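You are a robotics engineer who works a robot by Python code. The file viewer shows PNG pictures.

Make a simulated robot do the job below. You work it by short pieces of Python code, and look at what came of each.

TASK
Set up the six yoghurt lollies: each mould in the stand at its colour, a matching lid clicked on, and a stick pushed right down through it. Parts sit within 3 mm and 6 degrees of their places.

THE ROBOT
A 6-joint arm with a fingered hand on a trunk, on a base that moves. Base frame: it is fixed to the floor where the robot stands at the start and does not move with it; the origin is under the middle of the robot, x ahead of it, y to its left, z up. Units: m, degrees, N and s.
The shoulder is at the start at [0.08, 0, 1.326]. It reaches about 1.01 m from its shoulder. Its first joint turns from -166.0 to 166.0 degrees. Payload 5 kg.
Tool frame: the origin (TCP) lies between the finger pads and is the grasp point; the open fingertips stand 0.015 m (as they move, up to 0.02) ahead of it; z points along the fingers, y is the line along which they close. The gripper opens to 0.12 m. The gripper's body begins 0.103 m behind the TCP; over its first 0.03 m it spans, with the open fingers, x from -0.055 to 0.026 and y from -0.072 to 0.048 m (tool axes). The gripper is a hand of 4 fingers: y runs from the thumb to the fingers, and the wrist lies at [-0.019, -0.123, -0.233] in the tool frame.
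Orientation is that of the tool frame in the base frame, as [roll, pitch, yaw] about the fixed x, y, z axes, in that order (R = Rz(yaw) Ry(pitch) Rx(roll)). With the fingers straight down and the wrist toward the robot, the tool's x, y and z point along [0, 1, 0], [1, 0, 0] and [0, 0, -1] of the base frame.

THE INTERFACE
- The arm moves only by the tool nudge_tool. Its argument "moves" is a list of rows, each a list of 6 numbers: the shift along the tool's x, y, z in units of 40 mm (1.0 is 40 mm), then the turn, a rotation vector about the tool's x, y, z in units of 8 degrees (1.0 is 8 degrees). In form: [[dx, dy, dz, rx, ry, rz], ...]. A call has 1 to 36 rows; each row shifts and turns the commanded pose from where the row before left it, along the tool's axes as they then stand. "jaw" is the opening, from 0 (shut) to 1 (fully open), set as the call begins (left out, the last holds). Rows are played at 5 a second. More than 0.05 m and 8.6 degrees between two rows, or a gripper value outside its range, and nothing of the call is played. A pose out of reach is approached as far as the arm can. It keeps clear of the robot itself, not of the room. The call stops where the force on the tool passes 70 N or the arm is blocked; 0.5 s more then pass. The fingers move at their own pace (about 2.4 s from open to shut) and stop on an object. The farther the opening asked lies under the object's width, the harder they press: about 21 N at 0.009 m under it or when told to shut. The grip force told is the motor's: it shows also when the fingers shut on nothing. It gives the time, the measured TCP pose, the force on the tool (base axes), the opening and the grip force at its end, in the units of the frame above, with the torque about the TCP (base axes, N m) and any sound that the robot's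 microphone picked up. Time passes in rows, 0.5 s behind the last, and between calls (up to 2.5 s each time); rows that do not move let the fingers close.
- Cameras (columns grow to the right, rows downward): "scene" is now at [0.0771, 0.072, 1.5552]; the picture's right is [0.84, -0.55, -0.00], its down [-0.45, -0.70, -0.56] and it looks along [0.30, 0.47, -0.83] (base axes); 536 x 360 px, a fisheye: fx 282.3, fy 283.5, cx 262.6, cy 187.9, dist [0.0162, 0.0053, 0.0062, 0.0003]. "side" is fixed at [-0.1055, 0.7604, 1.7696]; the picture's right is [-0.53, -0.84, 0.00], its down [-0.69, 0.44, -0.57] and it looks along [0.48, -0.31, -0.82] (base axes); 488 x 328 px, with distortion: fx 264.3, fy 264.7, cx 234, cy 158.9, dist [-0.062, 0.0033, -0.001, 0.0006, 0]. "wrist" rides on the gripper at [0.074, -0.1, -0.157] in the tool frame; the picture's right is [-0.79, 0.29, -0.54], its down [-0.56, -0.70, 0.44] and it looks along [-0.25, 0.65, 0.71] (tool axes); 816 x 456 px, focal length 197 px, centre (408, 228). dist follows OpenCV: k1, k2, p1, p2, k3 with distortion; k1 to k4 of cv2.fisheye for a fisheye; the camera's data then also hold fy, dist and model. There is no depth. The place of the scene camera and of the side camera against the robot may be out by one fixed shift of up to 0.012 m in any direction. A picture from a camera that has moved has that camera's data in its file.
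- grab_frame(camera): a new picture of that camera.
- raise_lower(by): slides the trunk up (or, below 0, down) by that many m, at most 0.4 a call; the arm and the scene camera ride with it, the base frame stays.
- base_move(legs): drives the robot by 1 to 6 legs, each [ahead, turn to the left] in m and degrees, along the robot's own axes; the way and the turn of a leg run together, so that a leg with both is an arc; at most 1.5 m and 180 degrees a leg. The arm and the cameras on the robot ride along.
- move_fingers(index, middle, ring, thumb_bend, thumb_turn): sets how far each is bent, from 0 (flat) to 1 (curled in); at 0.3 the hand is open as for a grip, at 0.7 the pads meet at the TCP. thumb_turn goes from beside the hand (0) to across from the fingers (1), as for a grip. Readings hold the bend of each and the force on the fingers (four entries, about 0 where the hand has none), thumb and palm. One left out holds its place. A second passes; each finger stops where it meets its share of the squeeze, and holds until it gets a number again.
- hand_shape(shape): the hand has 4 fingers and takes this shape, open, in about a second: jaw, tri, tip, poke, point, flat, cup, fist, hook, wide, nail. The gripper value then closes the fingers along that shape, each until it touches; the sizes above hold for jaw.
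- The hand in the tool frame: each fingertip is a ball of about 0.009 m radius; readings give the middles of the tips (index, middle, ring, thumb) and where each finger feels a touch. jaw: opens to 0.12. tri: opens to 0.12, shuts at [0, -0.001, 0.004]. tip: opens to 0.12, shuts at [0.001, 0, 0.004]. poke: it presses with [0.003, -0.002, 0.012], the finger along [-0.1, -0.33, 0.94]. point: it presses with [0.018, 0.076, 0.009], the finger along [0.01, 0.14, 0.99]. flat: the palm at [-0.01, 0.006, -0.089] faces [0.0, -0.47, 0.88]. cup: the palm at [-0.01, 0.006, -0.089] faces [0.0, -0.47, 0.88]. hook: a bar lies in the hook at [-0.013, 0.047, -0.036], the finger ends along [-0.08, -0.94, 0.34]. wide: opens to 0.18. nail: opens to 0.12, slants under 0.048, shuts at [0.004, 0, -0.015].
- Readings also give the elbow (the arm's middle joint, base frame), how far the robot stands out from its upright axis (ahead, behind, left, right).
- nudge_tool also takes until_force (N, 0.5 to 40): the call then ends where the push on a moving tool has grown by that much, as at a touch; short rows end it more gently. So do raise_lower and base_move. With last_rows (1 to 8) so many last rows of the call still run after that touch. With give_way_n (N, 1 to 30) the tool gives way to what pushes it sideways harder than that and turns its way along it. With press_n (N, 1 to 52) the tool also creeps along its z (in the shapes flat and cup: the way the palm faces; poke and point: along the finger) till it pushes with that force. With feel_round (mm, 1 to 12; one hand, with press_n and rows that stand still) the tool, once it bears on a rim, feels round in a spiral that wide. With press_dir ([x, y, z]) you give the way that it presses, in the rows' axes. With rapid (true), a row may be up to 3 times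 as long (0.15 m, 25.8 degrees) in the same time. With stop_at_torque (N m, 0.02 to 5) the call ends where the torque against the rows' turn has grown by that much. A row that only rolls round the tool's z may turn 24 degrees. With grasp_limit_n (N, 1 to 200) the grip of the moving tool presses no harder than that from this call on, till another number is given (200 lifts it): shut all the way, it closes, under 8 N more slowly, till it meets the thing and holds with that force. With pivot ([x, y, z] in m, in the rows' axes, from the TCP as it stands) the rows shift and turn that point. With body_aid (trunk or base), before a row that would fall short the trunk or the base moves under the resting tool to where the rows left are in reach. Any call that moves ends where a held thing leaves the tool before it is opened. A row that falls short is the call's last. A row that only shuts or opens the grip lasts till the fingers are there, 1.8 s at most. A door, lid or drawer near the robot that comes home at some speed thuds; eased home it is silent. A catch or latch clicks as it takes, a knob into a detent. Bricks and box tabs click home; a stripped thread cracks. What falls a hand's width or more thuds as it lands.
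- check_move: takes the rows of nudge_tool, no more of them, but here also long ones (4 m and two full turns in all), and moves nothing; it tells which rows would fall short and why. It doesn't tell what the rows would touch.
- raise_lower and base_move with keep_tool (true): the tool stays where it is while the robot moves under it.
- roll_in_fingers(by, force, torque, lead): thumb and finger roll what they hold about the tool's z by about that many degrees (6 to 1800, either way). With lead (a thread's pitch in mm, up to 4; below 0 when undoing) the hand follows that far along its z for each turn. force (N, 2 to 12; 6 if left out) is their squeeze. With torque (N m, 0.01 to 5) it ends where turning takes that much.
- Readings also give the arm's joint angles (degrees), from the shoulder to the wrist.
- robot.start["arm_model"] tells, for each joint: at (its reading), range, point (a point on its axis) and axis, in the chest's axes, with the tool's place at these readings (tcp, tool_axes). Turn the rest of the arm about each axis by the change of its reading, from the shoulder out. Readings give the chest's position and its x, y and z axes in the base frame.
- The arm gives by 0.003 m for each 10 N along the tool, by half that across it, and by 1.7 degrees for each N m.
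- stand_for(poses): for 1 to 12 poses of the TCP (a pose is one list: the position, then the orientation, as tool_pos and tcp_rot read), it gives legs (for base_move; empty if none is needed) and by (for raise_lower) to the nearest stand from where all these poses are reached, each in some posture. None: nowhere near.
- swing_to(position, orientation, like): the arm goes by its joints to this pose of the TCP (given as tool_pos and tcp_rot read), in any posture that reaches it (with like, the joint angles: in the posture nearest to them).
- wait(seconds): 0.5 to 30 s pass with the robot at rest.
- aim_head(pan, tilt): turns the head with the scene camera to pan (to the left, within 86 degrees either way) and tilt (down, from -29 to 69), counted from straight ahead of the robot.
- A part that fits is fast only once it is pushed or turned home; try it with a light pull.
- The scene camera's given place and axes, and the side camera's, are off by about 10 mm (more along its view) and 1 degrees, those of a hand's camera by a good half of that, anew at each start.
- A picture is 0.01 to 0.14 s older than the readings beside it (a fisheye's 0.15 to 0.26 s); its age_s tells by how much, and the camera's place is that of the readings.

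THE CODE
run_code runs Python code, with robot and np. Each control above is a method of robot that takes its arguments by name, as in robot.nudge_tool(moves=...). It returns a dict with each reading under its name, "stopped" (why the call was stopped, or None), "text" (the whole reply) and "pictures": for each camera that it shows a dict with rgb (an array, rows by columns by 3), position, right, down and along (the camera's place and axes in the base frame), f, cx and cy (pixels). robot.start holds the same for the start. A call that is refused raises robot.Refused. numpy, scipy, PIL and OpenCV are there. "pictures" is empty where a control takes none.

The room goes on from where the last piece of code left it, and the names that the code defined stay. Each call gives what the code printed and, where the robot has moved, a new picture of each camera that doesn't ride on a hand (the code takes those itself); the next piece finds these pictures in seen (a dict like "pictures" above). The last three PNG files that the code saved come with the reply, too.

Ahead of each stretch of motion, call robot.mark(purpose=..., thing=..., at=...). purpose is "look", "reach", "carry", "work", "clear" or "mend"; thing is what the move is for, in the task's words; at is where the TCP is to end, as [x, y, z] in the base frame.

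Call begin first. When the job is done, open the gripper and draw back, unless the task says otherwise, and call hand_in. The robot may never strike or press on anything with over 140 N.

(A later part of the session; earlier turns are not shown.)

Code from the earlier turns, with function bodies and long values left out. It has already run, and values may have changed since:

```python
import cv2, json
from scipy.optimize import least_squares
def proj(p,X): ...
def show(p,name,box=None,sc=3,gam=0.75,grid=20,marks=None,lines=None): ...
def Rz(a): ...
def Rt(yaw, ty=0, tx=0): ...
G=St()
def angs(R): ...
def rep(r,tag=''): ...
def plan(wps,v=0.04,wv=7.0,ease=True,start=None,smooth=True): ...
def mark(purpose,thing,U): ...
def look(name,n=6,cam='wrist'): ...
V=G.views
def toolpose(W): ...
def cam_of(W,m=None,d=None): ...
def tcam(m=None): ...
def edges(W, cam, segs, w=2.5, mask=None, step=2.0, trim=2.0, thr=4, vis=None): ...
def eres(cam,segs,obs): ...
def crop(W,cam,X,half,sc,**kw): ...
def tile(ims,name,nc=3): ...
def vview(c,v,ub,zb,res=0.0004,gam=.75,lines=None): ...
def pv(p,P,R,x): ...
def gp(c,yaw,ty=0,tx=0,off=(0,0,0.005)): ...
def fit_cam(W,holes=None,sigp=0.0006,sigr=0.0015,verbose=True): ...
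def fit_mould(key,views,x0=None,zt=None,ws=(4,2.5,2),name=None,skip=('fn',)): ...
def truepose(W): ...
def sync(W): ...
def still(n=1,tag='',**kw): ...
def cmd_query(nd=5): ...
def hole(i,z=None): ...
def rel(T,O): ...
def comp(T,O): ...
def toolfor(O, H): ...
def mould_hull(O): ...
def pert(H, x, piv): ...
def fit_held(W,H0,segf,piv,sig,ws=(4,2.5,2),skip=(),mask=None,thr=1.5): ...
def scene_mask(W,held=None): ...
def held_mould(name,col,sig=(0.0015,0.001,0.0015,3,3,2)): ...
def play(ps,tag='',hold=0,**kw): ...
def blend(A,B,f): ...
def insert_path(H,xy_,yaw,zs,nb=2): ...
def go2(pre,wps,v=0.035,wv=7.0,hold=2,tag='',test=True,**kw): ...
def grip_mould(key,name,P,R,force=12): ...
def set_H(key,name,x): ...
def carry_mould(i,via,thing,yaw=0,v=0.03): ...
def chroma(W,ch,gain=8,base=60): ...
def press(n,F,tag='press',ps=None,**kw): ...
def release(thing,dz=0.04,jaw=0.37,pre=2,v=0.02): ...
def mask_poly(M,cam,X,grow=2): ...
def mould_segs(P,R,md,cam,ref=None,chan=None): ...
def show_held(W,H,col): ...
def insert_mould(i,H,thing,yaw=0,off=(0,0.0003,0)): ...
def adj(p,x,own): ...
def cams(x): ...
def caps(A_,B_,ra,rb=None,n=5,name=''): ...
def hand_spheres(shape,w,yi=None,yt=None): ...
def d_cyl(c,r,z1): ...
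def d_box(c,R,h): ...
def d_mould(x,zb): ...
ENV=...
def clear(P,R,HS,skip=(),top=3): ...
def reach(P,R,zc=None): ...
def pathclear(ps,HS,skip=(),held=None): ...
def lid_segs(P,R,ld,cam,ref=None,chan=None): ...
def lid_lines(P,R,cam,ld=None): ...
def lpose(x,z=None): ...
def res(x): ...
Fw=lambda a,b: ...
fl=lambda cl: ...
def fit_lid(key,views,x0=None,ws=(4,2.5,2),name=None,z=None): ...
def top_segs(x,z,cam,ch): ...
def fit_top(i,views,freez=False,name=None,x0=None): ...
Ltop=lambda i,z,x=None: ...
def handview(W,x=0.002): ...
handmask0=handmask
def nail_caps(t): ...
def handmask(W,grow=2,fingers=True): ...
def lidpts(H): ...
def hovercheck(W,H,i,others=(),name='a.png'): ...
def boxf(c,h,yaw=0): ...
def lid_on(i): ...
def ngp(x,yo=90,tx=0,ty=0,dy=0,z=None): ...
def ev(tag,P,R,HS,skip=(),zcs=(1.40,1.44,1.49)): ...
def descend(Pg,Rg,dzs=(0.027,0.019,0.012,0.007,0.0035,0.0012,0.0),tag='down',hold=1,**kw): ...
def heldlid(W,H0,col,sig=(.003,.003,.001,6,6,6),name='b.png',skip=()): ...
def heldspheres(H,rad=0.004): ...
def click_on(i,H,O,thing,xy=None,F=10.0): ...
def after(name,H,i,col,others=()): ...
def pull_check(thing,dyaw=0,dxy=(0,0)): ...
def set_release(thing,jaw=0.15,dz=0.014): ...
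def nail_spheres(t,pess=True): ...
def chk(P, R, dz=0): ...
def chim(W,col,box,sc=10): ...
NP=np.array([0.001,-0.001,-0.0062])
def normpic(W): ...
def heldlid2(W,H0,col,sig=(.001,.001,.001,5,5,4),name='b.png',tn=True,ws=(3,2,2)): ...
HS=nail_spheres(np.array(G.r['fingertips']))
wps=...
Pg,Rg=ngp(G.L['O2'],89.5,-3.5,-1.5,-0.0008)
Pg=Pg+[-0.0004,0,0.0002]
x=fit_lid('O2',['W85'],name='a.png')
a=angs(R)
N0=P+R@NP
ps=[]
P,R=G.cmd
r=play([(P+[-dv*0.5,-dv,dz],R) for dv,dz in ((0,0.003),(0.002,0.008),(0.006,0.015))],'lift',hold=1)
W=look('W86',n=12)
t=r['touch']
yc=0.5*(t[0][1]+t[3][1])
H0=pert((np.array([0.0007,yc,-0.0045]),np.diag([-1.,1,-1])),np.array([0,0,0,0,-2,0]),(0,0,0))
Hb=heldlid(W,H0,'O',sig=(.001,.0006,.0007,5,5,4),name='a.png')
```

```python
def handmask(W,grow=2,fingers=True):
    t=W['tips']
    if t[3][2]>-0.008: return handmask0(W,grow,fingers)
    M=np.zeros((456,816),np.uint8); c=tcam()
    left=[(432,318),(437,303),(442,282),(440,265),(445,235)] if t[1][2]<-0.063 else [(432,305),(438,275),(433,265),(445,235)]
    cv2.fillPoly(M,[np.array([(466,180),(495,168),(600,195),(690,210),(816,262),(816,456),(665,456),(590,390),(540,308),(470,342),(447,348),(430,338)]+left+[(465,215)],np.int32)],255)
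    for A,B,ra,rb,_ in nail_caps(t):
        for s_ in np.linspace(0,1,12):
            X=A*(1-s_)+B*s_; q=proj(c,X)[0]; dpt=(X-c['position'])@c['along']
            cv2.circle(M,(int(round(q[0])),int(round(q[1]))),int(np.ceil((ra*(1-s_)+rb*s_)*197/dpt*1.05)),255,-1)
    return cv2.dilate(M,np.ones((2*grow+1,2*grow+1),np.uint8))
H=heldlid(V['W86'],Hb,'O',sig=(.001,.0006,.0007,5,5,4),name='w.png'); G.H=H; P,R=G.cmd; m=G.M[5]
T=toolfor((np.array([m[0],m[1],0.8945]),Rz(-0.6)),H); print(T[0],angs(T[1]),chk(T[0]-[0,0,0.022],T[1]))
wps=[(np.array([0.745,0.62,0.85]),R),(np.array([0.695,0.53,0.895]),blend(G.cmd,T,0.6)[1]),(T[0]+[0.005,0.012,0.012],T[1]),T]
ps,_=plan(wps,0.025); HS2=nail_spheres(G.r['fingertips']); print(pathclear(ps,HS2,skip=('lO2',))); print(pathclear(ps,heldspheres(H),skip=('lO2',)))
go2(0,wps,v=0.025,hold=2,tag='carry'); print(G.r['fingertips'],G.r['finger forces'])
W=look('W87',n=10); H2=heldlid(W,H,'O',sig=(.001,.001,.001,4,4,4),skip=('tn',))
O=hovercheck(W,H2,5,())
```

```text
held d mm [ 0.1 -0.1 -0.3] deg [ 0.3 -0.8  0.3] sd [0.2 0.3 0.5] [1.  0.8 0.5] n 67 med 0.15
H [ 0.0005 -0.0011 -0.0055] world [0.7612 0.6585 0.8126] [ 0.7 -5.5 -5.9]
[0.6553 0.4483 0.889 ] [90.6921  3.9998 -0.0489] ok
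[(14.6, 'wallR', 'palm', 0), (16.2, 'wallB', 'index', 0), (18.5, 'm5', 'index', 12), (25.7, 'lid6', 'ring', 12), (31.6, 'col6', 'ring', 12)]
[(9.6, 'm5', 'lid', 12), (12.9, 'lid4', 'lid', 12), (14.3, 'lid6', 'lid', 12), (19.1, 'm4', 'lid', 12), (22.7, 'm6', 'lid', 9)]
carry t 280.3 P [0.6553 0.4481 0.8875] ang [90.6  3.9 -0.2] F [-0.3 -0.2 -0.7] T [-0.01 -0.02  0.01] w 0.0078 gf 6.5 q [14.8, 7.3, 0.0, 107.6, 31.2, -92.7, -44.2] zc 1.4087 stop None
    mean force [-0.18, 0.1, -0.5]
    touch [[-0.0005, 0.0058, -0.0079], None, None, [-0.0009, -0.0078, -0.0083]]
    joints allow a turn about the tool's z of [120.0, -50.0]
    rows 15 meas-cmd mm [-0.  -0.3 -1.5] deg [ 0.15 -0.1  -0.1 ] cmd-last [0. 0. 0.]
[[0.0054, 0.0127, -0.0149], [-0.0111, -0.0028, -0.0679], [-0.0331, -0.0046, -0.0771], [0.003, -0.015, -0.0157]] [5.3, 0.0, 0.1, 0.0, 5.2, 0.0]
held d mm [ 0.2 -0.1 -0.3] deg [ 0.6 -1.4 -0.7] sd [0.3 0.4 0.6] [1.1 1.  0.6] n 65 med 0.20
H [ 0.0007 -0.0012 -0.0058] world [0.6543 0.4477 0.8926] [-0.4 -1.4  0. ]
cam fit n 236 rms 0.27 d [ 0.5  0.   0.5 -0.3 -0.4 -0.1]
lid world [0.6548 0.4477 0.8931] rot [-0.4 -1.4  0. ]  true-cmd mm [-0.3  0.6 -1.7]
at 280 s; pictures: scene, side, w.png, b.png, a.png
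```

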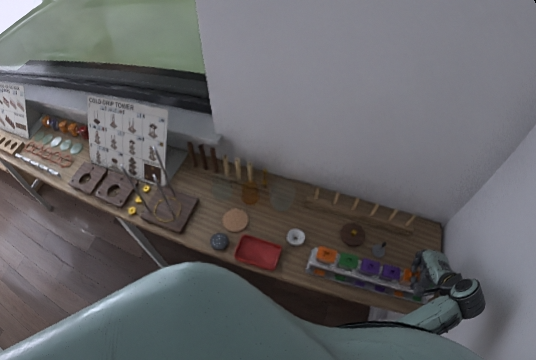

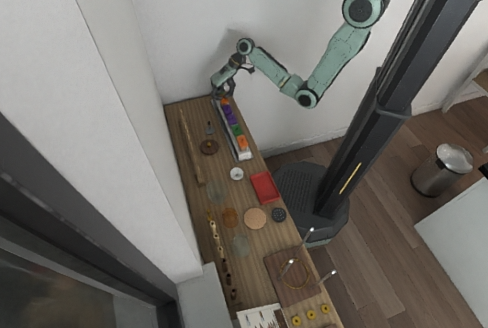

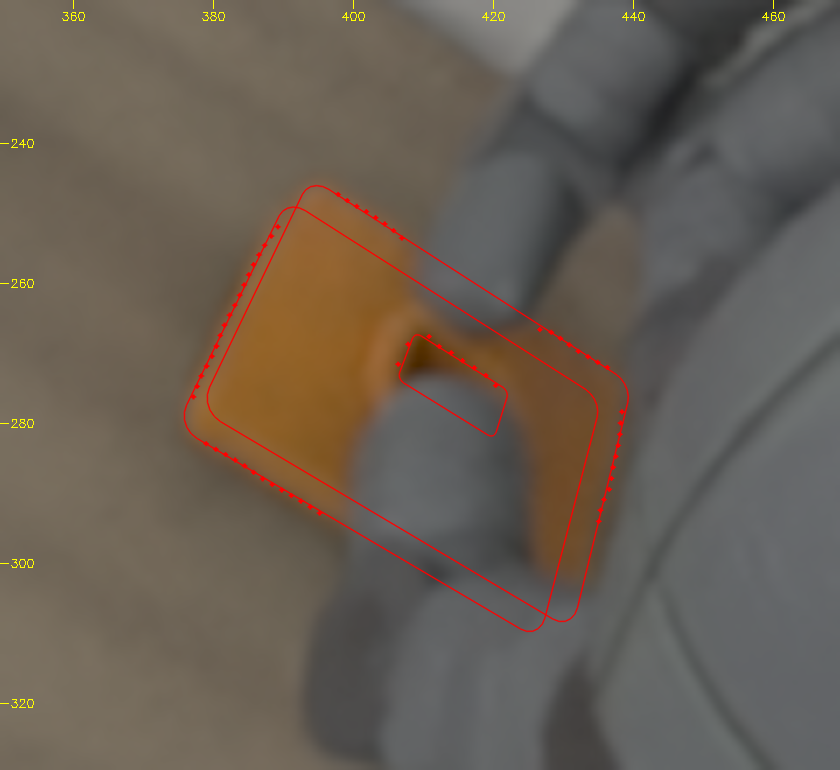

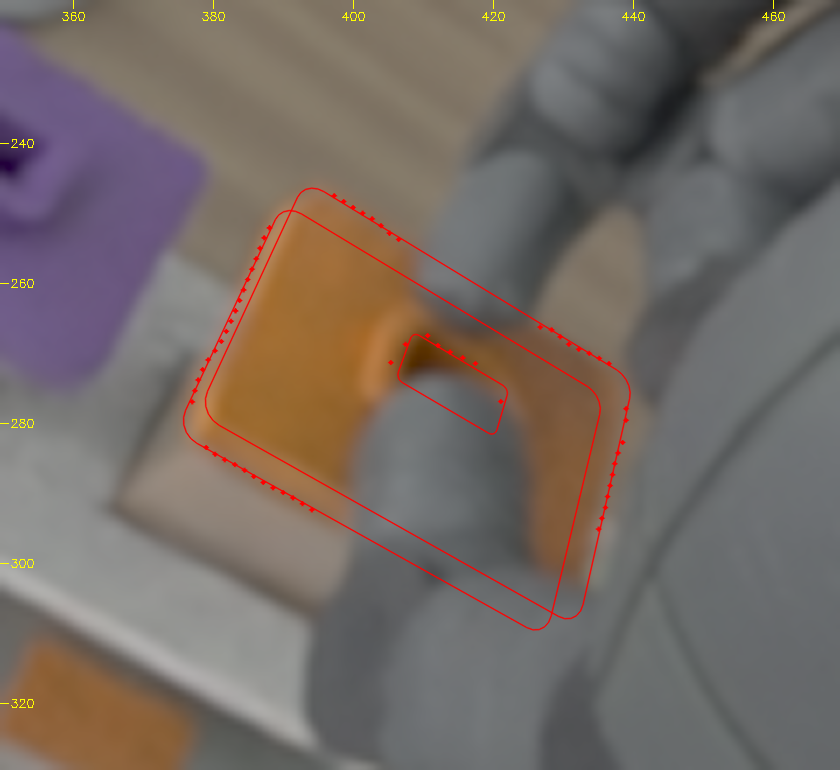

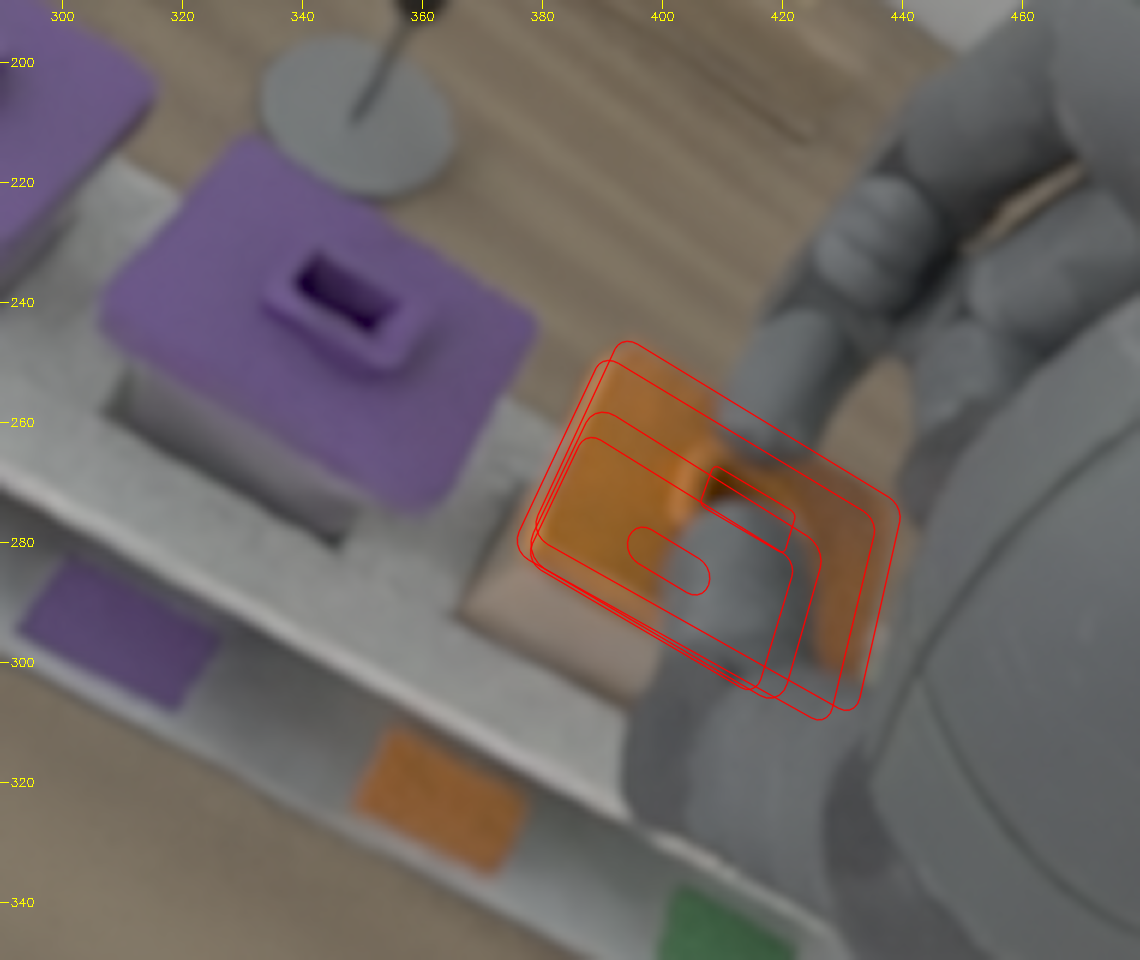

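```python
H=blend(G.H,H2,0.6); G.H=H; O=comp(truepose(W),H)
r=click_on(5,H,O,'orange lid',F=9.0)
W=look('W88',n=10); H2=heldlid(W,H,'O',sig=(.0007,.0006,.001,3,3,3),skip=('tn',)); O=hovercheck(W,H2,5,(),name='w.png')
if 'heard' in r and abs(O[0][2]-G.lidz)<0.002:
    d=np.clip(hole(5)[:2]-O[0][:2],-0.001,0.001)*0.6
    f=pull_check('orange lid',dxy=d)
    if f<-0.45:
        set_release('orange lid',jaw=0.15,dz=0.016)
        W=look('W89',n=10); scene_mask(W); fit_cam(W); x=fit_lid('O2',['W89'],x0=[0.6555,0.4473,-1],z=G.lidz,name='a.png'); print((x[:2]-hole(5)[:2])*1000)
```

```text
lower t 281.2 P [0.6556 0.4473 0.8795] ang [90.1  4.7 -0.5] F [ 0.1 -0.7  0.2] T [ 0.03 -0.   -0.02] w 0.0078 gf 6.6 q [15.1, 7.0, 0.0, 106.5, 31.8, -91.6, -44.5] zc 1.4087 stop None
    touch [[-0.0001, 0.0058, -0.0082], None, None, [-0.0008, -0.0079, -0.0087]]
    joints allow a turn about the tool's z of [120.0, -50.0]
    rows 3 meas-cmd mm [ 0.1 -0.8 -0.8] deg [ 0.13 -0.11 -0.18] cmd-last [0. 0. 0.]
press t 283.0 P [0.6552 0.4481 0.8765] ang [90.1  4.6 -0.6] F [-1.2 -0.9  8.7] T [-0.05 -0.01  0.  ] w 0.0092 gf 6.5 q [15.1, 6.8, 0.0, 106.0, 31.8, -90.8, -44.9] zc 1.4073 stop None
    mean force [-1.04, -0.56, 6.73]
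    touch [[-0.0005, 0.0063, -0.0076], None, None, [-0.0016, -0.0085, -0.0086]]
    joints allow a turn about the tool's z of [120.0, -50.0]
    heard snap
    rows 8 meas-cmd mm [ 0.1 -0.3  5. ] deg [ 0.22 -0.24 -0.2 ] cmd-last [-0.4  0.3 -8.8]
     [[0.005, 0.0129, -0.0153], [-0.0111, -0.0028, -0.0679], [-0.0331, -0.0046, -0.0771], [0.0024, -0.0154, -0.0173]] [[-0.0005, 0.0063, -0.0076], None, None, [-0.0016, -0.0085, -0.0086]] [7.8, 0.0, 0.1, 0.0, 9.4, 0.1]
held d mm [-1.3  0.5  0.7] deg [-0.4  0.6 -1.2] sd [0.3 0.4 0.8] [1.2 1.  0.5] n 66 med 0.20
H [-0.0007 -0.0007 -0.005 ] world [0.6557 0.4483 0.8816] [0.7 0.4 0.4]
cam fit n 253 rms 0.21 d [ 0.6 -0.6 -0.4 -0.5 -1.5  0.2]
lid world [0.6563 0.4477 0.8812] rot [0.7 0.3 0.4]  true-cmd mm [ 0.1 -0.   4.8]
pull t 284.5 P [0.6544 0.4484 0.8807] ang [90.1  4.6 -0.5] F [-0.4 -0.3 -0.7] T [-0.02  0.01  0.  ] w 0.0078 gf 5.9 q [15.1, 7.0, 0.0, 106.8, 31.7, -91.8, -44.3] zc 1.4097 stop None
    mean force [0.18, -0.29, -0.92]
    touch [[-0.0006, 0.0066, -0.0075], None, None, [-0.0009, -0.0077, -0.0083]]
    joints allow a turn about the tool's z of [120.0, -50.0]
    rows 7 meas-cmd mm [-0.6  0.2 -0.3] deg [ 0.12 -0.24 -0.2 ] cmd-last [0. 0. 0.]
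PULL force -0.92 [[0.0049, 0.0136, -0.0146], [-0.0111, -0.0028, -0.0679], [-0.0331, -0.0046, -0.0771], [0.0026, -0.0146, -0.0158]]
set t 285.2 P [0.654  0.4483 0.8777] ang [90.1  4.6 -0.5] F [ 0.9 -0.1 -1.1] T [ 0.01 -0.01  0.  ] w 0.0078 gf 6.8 q [15.1, 6.9, 0.0, 106.3, 31.7, -91.2, -44.6] zc 1.4097 stop None
    touch [[0.0002, 0.0059, -0.0079], None, None, [-0.0014, -0.0076, -0.0081]]
    joints allow a turn about the tool's z of [120.0, -50.0]
    rows 2 meas-cmd mm [-1.   0.1  1.2] deg [ 0.12 -0.24 -0.2 ] cmd-last [0. 0. 0.]
release t 287.7 P [0.6556 0.4487 0.8931] ang [90.1  4.6 -0.5] F [-0.2 -0.4  0.2] T [0.02 0.   0.05] w 0.0186 gf 0.0 q [15.1, 7.5, 0.0, 108.0, 31.8, -93.3, -43.4] zc 1.4097 stop None
    joints allow a turn about the tool's z of [120.0, -50.0]
    rows 7 meas-cmd mm [0.6 0.5 0.6] deg [ 0.12 -0.24 -0.2 ] cmd-last [0. 0. 0.]
cam fit n 229 rms 0.30 d [-0.4 -0.6 -0.6 -0.3 -0.7  0.7]
lid O2 [0.6575 0.4482 0.9248] n 78 med 0.23 px
[1.5094 0.9573]
at 288 s; pictures: scene, side, b.png, w.png, a.png
```

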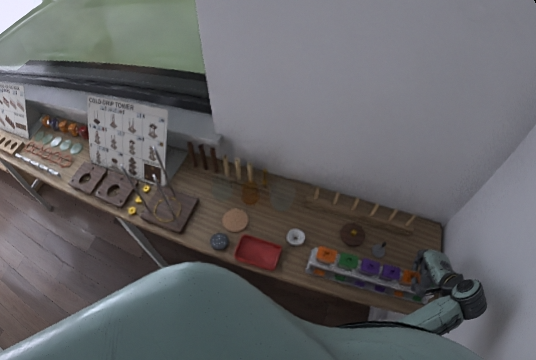

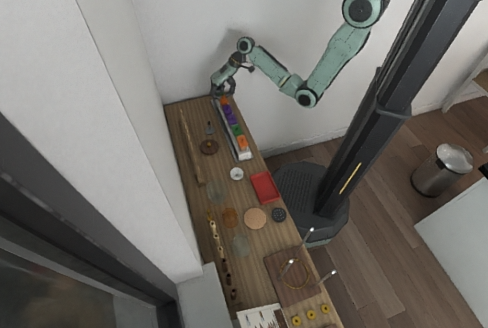

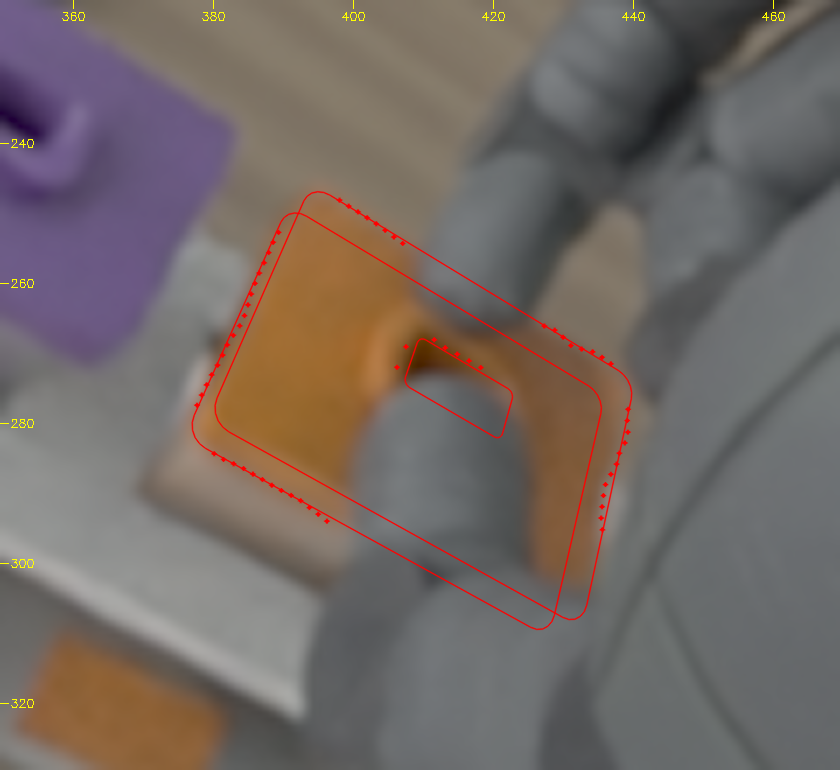

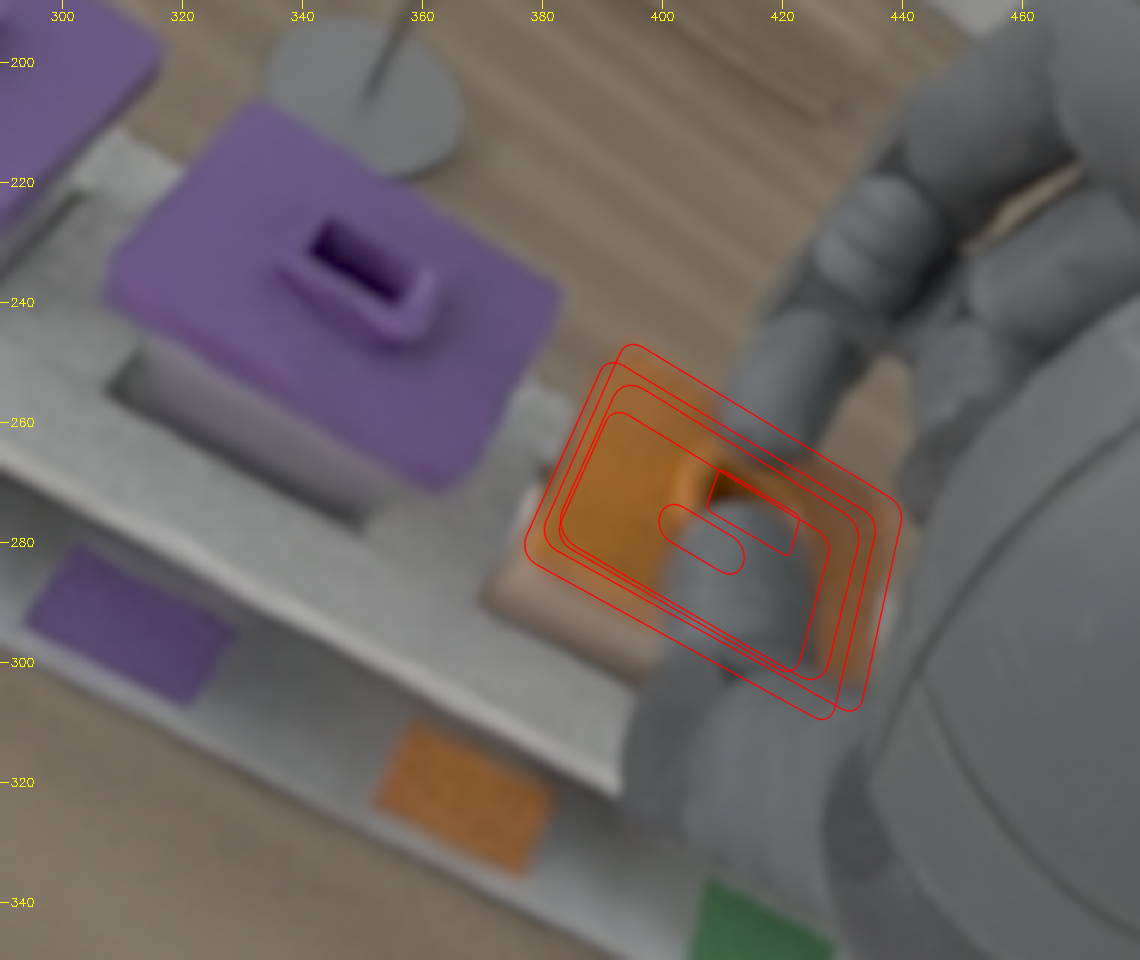

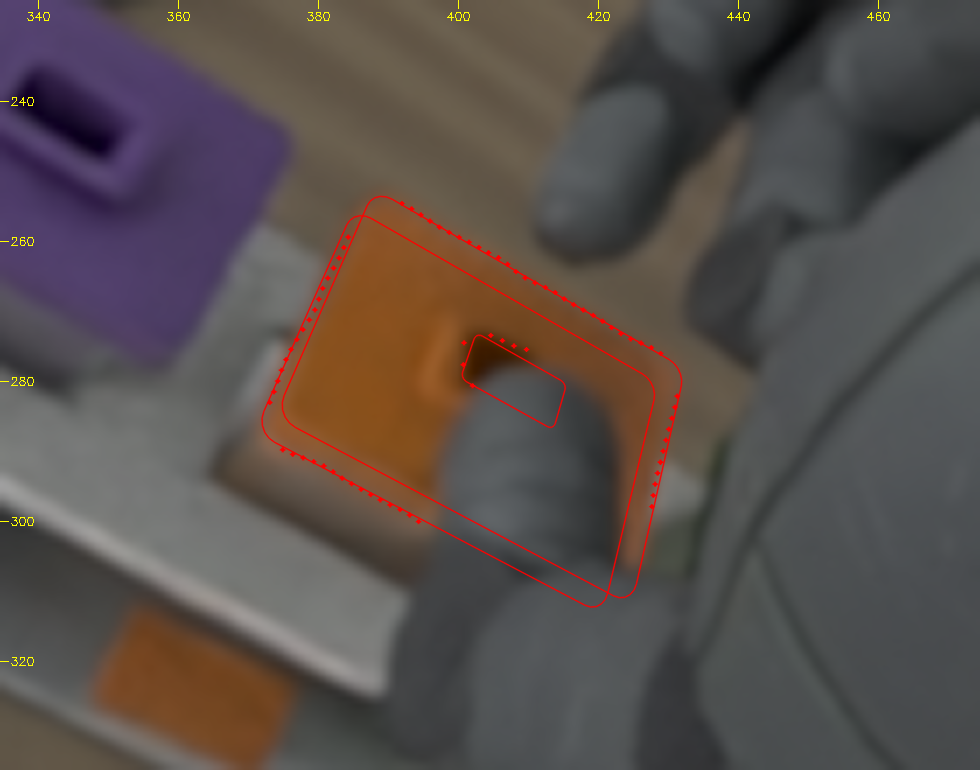

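```python
G.M[5]=x.copy(); del ENV['lO2']; lid_on(5)
ims=[]
for n in ('W84','W78','W89','W60','W53','W61','W77','W40'):
    W=V[n]; Wf=dict(cam_of(W)); Wf['f32']=W['f32']
    ims.append(vview(Wf,0.662,(0.28,0.70),(0.80,0.91),res=0.0005))
tile(ims,'a.png',2)
show(V['W84'],'b.png',(130,0,350,240),sc=5,gam=0.65)
```

```text
at 288 s; pictures: a.png, b.png
```

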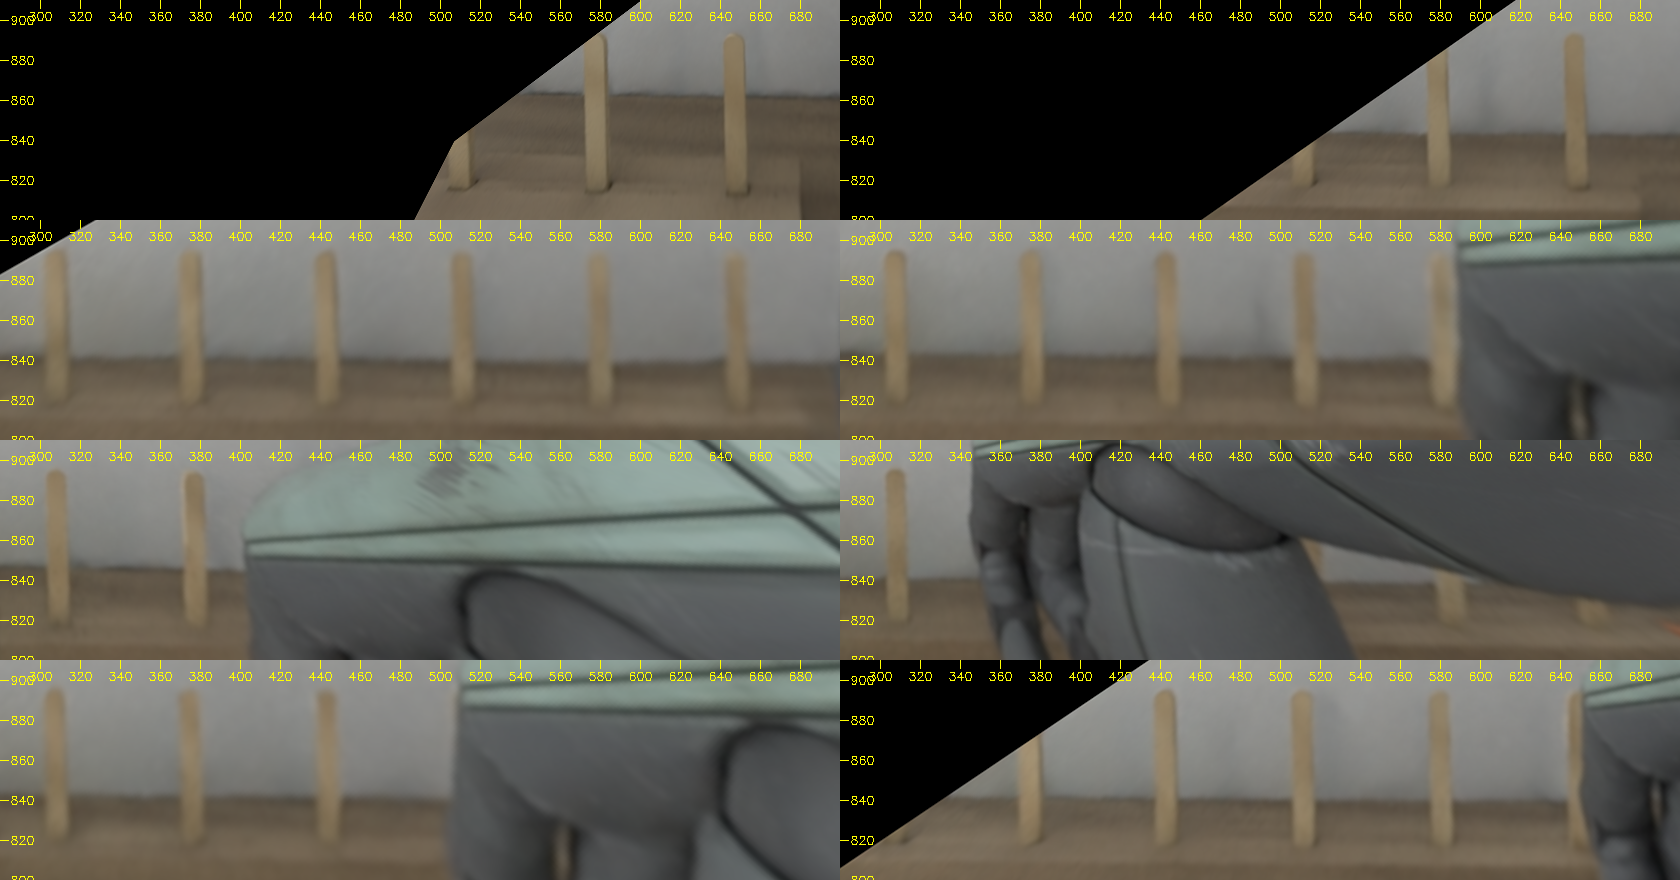

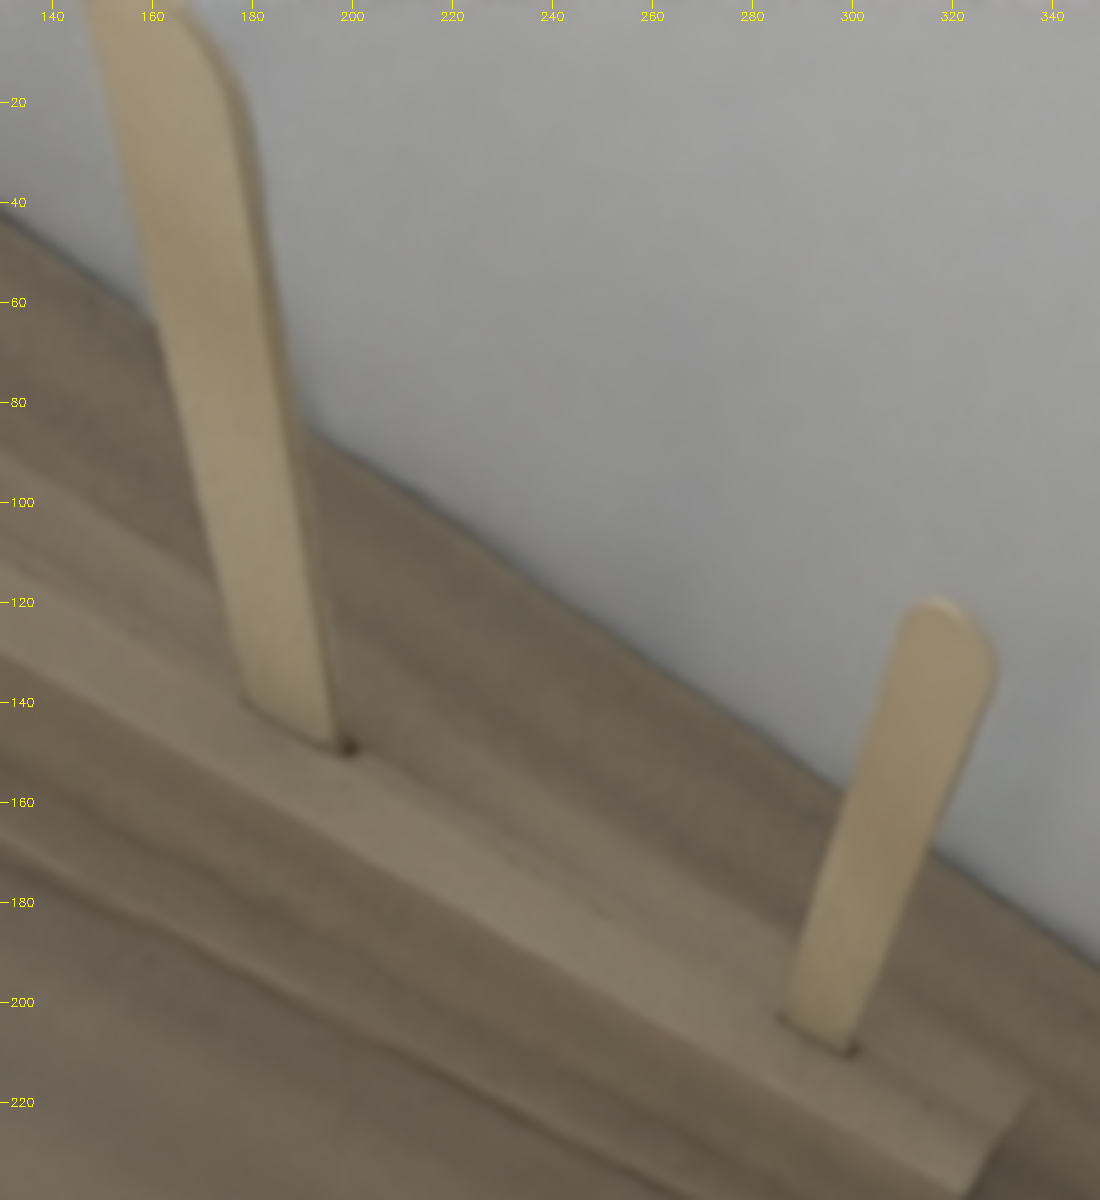

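```python
SCH=(0.55,0.25,-0.8)
G.sw,G.sth=0.0050,0.0011
def stick_segs(A,B,wdir,cam,sw=None,sth=None,top=True,bot=False,ref=None):
    # A top end centre, B lower point on the axis; wdir width direction
    sw=G.sw if sw is None else sw; sth=G.sth if sth is None else sth
    ax=(B-A)/np.linalg.norm(B-A); wd=wdir-ax*(wdir@ax); wd/=np.linalg.norm(wd); nn=np.cross(ax,wd)
    o=cam['position']-(A if ref is None else ref); sn=np.sign(o@nn); sx=np.sign(o@wd); S=[]; mid=(A+B)/2
    for sg in (-1,1):
        off=sg*sw*wd+(-sn*sth*nn if sg==sx else sn*sth*nn)
        S.append((A+ax*0.006+off,B+off-(ax*0.006 if bot else 0),{'k':'s','pol':1,'chan':SCH,'in':mid,'trim':1}))
    if top: S.append((A-sn*sth*nn-wd*0.0015,A-sn*sth*nn+wd*0.0015,{'k':'e','pol':1,'chan':SCH,'in':mid,'trim':0}))
    if bot: S.append((B+sn*sth*nn-wd*0.0015,B+sn*sth*nn+wd*0.0015,{'k':'f','pol':1,'chan':SCH,'in':mid,'trim':0}))
    return S
def fit_stick(x0,views,zb=0.822,freew=False,verbose=True):
    x=np.r_[x0,G.sw] if len(x0)==5 else np.array(x0); Cs={n:cam_of(V[n]) for n in views}; Ms={n:handmask(V[n],3) for n in views}; wdir=Rz(G.psi)[:,0]; r0=np.array([x[0],x[1],0.86])
    sg=lambda x,n:stick_segs(np.array(x[:3]),np.array([x[3],x[4],zb]),wdir,Cs[n],sw=x[5],ref=r0); x00=x.copy()
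    for w in (3.5,2.5,2):
        OB={n:edges(V[n],Cs[n],sg(x,n),w=w,mask=Ms[n],thr=1.2,step=3) for n in views}; OB={n:o for n,o in OB.items() if len(o)>8}
        f=lambda x:np.r_[np.concatenate([eres(Cs[n],sg(x,n),OB[n])*np.array([2.0 if o[0]==2 else 1 for o in OB[n]])/np.sqrt(max(1,len(OB[n])/25)) for n in OB])/0.5,(x[5]-G.sw)/(0.001 if freew else 1e-5),(x[:5]-x00[:5])/0.004]
        o=least_squares(f,x,x_scale=1e-3,loss='soft_l1'); x=o.x
    if verbose: print(np.round(x,4),'sd',np.round(np.sqrt(np.diag(np.linalg.inv(o.jac.T@o.jac)))*1000,2),len(OB),'views med %.2f'%(np.median(np.abs(o.fun))*.5))
    return x
views=['W9','W10','W32','W36','W40','W44','W47','W52','W53','W54','W58','W60','W61','W62','W64','W70','W75','W77','W78','W79','W81','W83','W84','W85','W86','W87','W89']
G.S={}
for i in range(1,7):
    u=0.3075+0.0679*(i-1); v=0.664-0.0007*(i-1)
    G.S[i]=fit_stick([u,v,0.8935,u+0.0015,v],views,freew=True)
```

```text
[0.3071 0.6614 0.8948 0.3086 0.6624 0.0047] sd [0.11 0.25 0.15 0.12 0.26 0.04] 14 views med 0.23
[0.3747 0.6611 0.8945 0.3765 0.662  0.0046] sd [0.11 0.22 0.13 0.12 0.17 0.04] 17 views med 0.21
[0.4428 0.6608 0.8942 0.445  0.6603 0.0047] sd [0.14 0.18 0.13 0.15 0.16 0.04] 16 views med 0.23
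[0.5112 0.6595 0.8946 0.5131 0.659  0.0046] sd [0.13 0.21 0.15 0.13 0.15 0.04] 16 views med 0.29
[0.5791 0.6597 0.8943 0.5807 0.6605 0.0048] sd [0.09 0.12 0.13 0.09 0.13 0.03] 18 views med 0.29
[0.6474 0.6595 0.8941 0.6487 0.6595 0.0048] sd [0.07 0.21 0.13 0.09 0.31 0.03] 14 views med 0.31
at 288 s; pictures: none, as the robot has not moved
```

```python
TPN=np.array([0.001,-0.0005,0.004])
def sgp(i,tx=-1.5,ty=-1.0,d=0.009,yaw=None):
    x=G.S[i]; A=x[:3]; B=np.array([x[3],x[4],0.822]); ax=(B-A)/np.linalg.norm(B-A); R=Rt(90+G.psi if yaw is None else yaw,ty,tx); return A+ax*d-R@TPN,R
Pg,Rg=sgp(6); print(Pg)
HT=hand_spheres('tip',0.018); HTo=hand_spheres('tip',0.12)
mark('reach','stick',Pg)
P1=np.array([0.654,0.475,0.925]); R1=blend(G.cmd,(Pg,Rg),0.4)[1]; print(clear(P1,R1,HTo))
go2(0,[(P1,R1)],v=0.015,hold=0,tag='rise')
r=rep(robot.hand_shape(shape='tip'),'shape'); q=cmd_query(); print((q[0]-G.cmd[0])*1000)
wps=[(np.array([0.651,0.58,0.935]),Rg),(Pg+[0,-0.012,0.036],Rg),(Pg+[0,0,0.028],Rg)]
ps,_=plan(wps,0.018); print(len(ps),pathclear(ps,HT))
for k,(p,Rr) in enumerate(ps): print(k,clear(p,Rr,hand_spheres('tip',max(0.018,0.12-0.05*0.2*max(0,k-1))),(),1))
```

```text
[0.6485 0.6599 0.8891]
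[(np.float64(35.2), 'lid5', 'thumb'), (np.float64(38.8), 'col5', 'thumb'), (np.float64(41.2), 'm5', 'thumb')]
rise t 289.2 P [0.6545 0.4749 0.9266] ang [90.   2.4 -0.6] F [ 0.   0.4 -0.3] T [ 0.01 -0.02  0.01] w 0.0186 gf 0.1 q [11.4, 10.5, 0.0, 110.3, 29.2, -95.0, -39.2] zc 1.4097 stop None
    joints allow a turn about the tool's z of [110.0, -50.0]
    rows 5 meas-cmd mm [ 0.5 -0.1  1.6] deg [-0.22 -0.1   0.06] cmd-last [0. 0. 0.]
shape t 290.1 P [0.6544 0.4747 0.927 ] ang [90.   2.4 -0.6] F [ 0.5 -0.3 -0.3] T [-0.01 -0.    0.  ] w 0.1088 gf 0.0 q [11.5, 10.5, 0.0, 110.3, 29.3, -95.1, -39.2] zc 1.4097 stop None
[-0.0461 -0.2092 -0.0474]
13 [(14.3, 'stick6', 'index', 12), (26.7, 'wallB', 'index', 12), (27.4, 'col5', 'thumb', 0), (30.9, 'lid5', 'thumb', 0), (35.9, 'm5', 'thumb', 0)]
0 [(np.float64(33.7), 'lid5', 'thumb')]
1 [(np.float64(31.2), 'col5', 'thumb')]
2 [(np.float64(30.5), 'col5', 'thumb')]
3 [(np.float64(34.5), 'col5', 'thumb')]
4 [(np.float64(43.7), 'lid5', 'thumb')]
5 [(np.float64(53.5), 'stick6', 'index')]
6 [(np.float64(44.6), 'stick6', 'index')]
7 [(np.float64(36.3), 'stick6', 'index')]
8 [(np.float64(28.6), 'stick6', 'index')]
9 [(np.float64(22.8), 'stick6', 'index')]
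10 [(np.float64(19.1), 'stick6', 'index')]
11 [(np.float64(15.7), 'stick6', 'index')]
12 [(np.float64(14.3), 'stick6', 'index')]
at 290 s; pictures: scene, side
```

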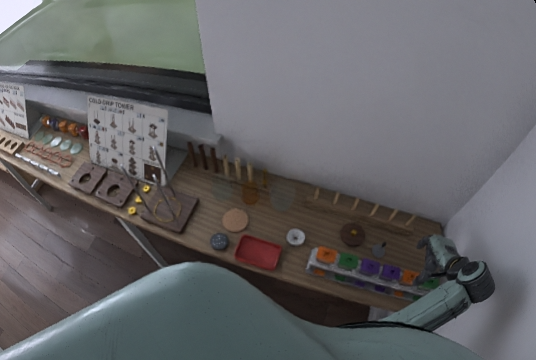

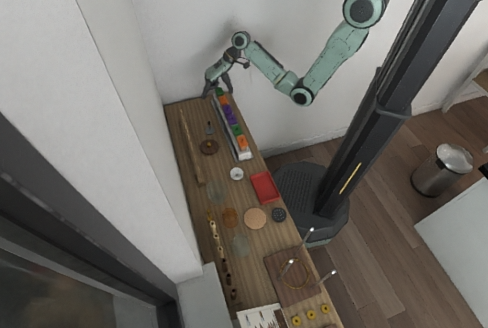

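```python
W=look('W90',n=8)
go2(0,wps,v=0.018,hold=2,jaw=0.14,tag='reach s6'); print(G.r['fingertips'])
W=look('W91',n=10); c=cam_of(W); print((toolpose(W)[0]-G.cmd[0])*1000)
def stick_lines(A,B,wdir,cam):
    ax=(B-A)/np.linalg.norm(B-A); wd=wdir-ax*(wdir@ax); wd/=np.linalg.norm(wd); w=G.sw
    an=np.linspace(0,np.pi,7); top=[A+ax*w+w*(np.cos(a)*wd-np.sin(a)*ax) for a in an]; bot=[B-ax*w+w*(-np.cos(a)*wd+np.sin(a)*ax) for a in an]
    return [proj(cam,np.array(top+bot+top[:1]))]
G.sw=0.0048
def racklines(c,idx): return sum([stick_lines(G.S[i][:3],np.array([G.S[i][3],G.S[i][4],0.822]),Rz(G.psi)[:,0],c) for i in idx],[])
show(W,'a.png',(250,170,480,350),sc=5,gam=0.65,lines=racklines(c,(5,6)))
```

```text
reach s6 t 293.3 P [0.649  0.6613 0.9178] ang [89.4 -0.8 -1.3] F [-0.4 -1.   1.5] T [0.03 0.06 0.04] w 0.0179 gf 0.0 q [-4.6, 26.7, 0.0, 84.3, 19.5, -77.7, -31.6] zc 1.4097 stop None
    mean force [0.27, -0.04, 0.12]
    joints allow a turn about the tool's z of [140.0, -70.0]
    rows 15 meas-cmd mm [0.5 1.4 0.7] deg [-0.2   0.2  -0.01] cmd-last [0. 0. 0.]
[[0.0018, 0.0181, 0.0046], [-0.0124, -0.0037, -0.0546], [-0.0333, -0.0079, -0.0647], [0.0003, -0.0177, 0.0024]]
[0.1227 1.6055 0.538 ]
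at 293 s; pictures: scene, side, a.png
```

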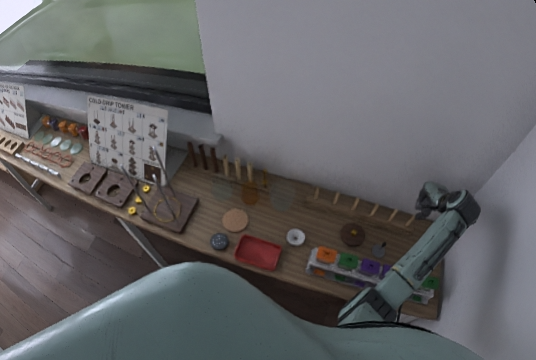

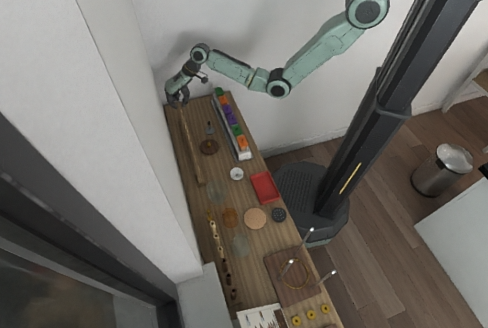

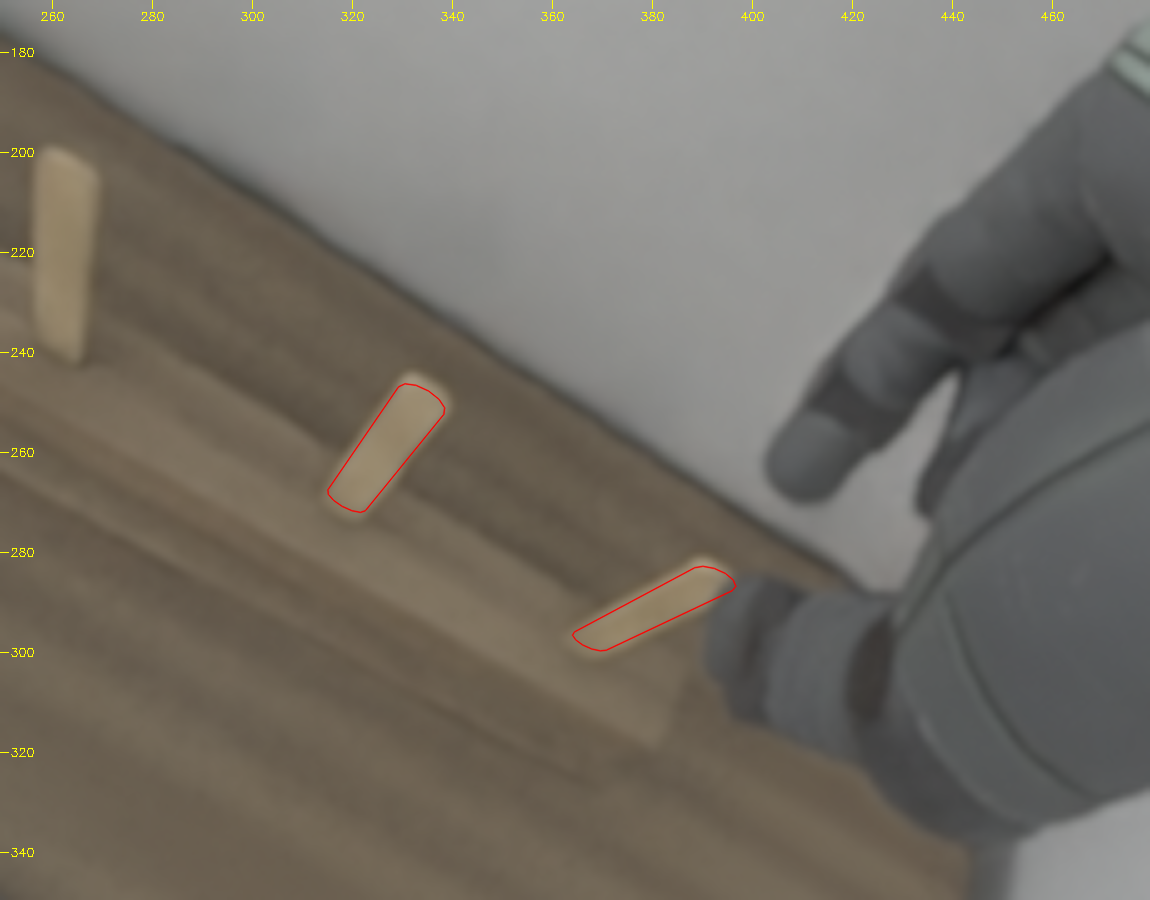

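```python
Pg,Rg=sgp(6,tx=-2.5); Pg=Pg+[0,-0.0004,0]
r=descend(Pg,Rg,dzs=(0.024,0.016,0.008,0.003,0.0),hold=0)
r=still(5,'pinch',jaw=0.0,grasp_limit_n=10)
W=look('W92',n=10); c=cam_of(W); show(W,'a.png',(330,225,460,330),sc=8,gam=0.65,lines=racklines(c,(5,6)))
```

```text
down t 294.5 P [0.649  0.659  0.8886] ang [89.4 -1.  -2.4] F [-0.4 -0.5 -0.5] T [-0.01 -0.01 -0.02] w 0.018 gf 0.1 q [-4.4, 25.0, 0.0, 81.8, 20.5, -73.0, -33.4] zc 1.4097 stop None
    joints allow a turn about the tool's z of [140.0, -70.0]
    rows 5 meas-cmd mm [ 0.5 -0.4 -0.5] deg [-0.1   0.   -0.01] cmd-last [0. 0. 0.]
    [[0.0018, 0.0181, 0.0046], [-0.0124, -0.0037, -0.0546], [-0.0333, -0.0079, -0.0647], [0.0003, -0.0177, 0.0024]] [0.0, 0.1, 0.0, 0.1, 0.0, 0.0]
pinch t 296.6 P [0.6489 0.659  0.8886] ang [89.4 -1.  -2.4] F [ 0.1 -0.6  0.6] T [0.   0.03 0.  ] w 0.0 gf 10.3 q [-4.4, 25.0, 0.0, 81.7, 20.5, -72.9, -33.4] zc 1.4097 stop None
    mean force [0.16, -0.03, 0.18]
    touch [[0.0033, -0.0014, 0.0059], None, None, [0.0006, -0.0032, 0.0029]]
    joints allow a turn about the tool's z of [140.0, -70.0]
    tips [[0.0027, 0.0053, 0.0049], [-0.0111, -0.0037, -0.0667], [-0.0325, -0.0069, -0.0754], [0.0002, -0.0101, 0.0033]] ff [8.4, 0.1, 0.1, 0.1, 8.3, 0.1]
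at 297 s; pictures: scene, side, a.png
```

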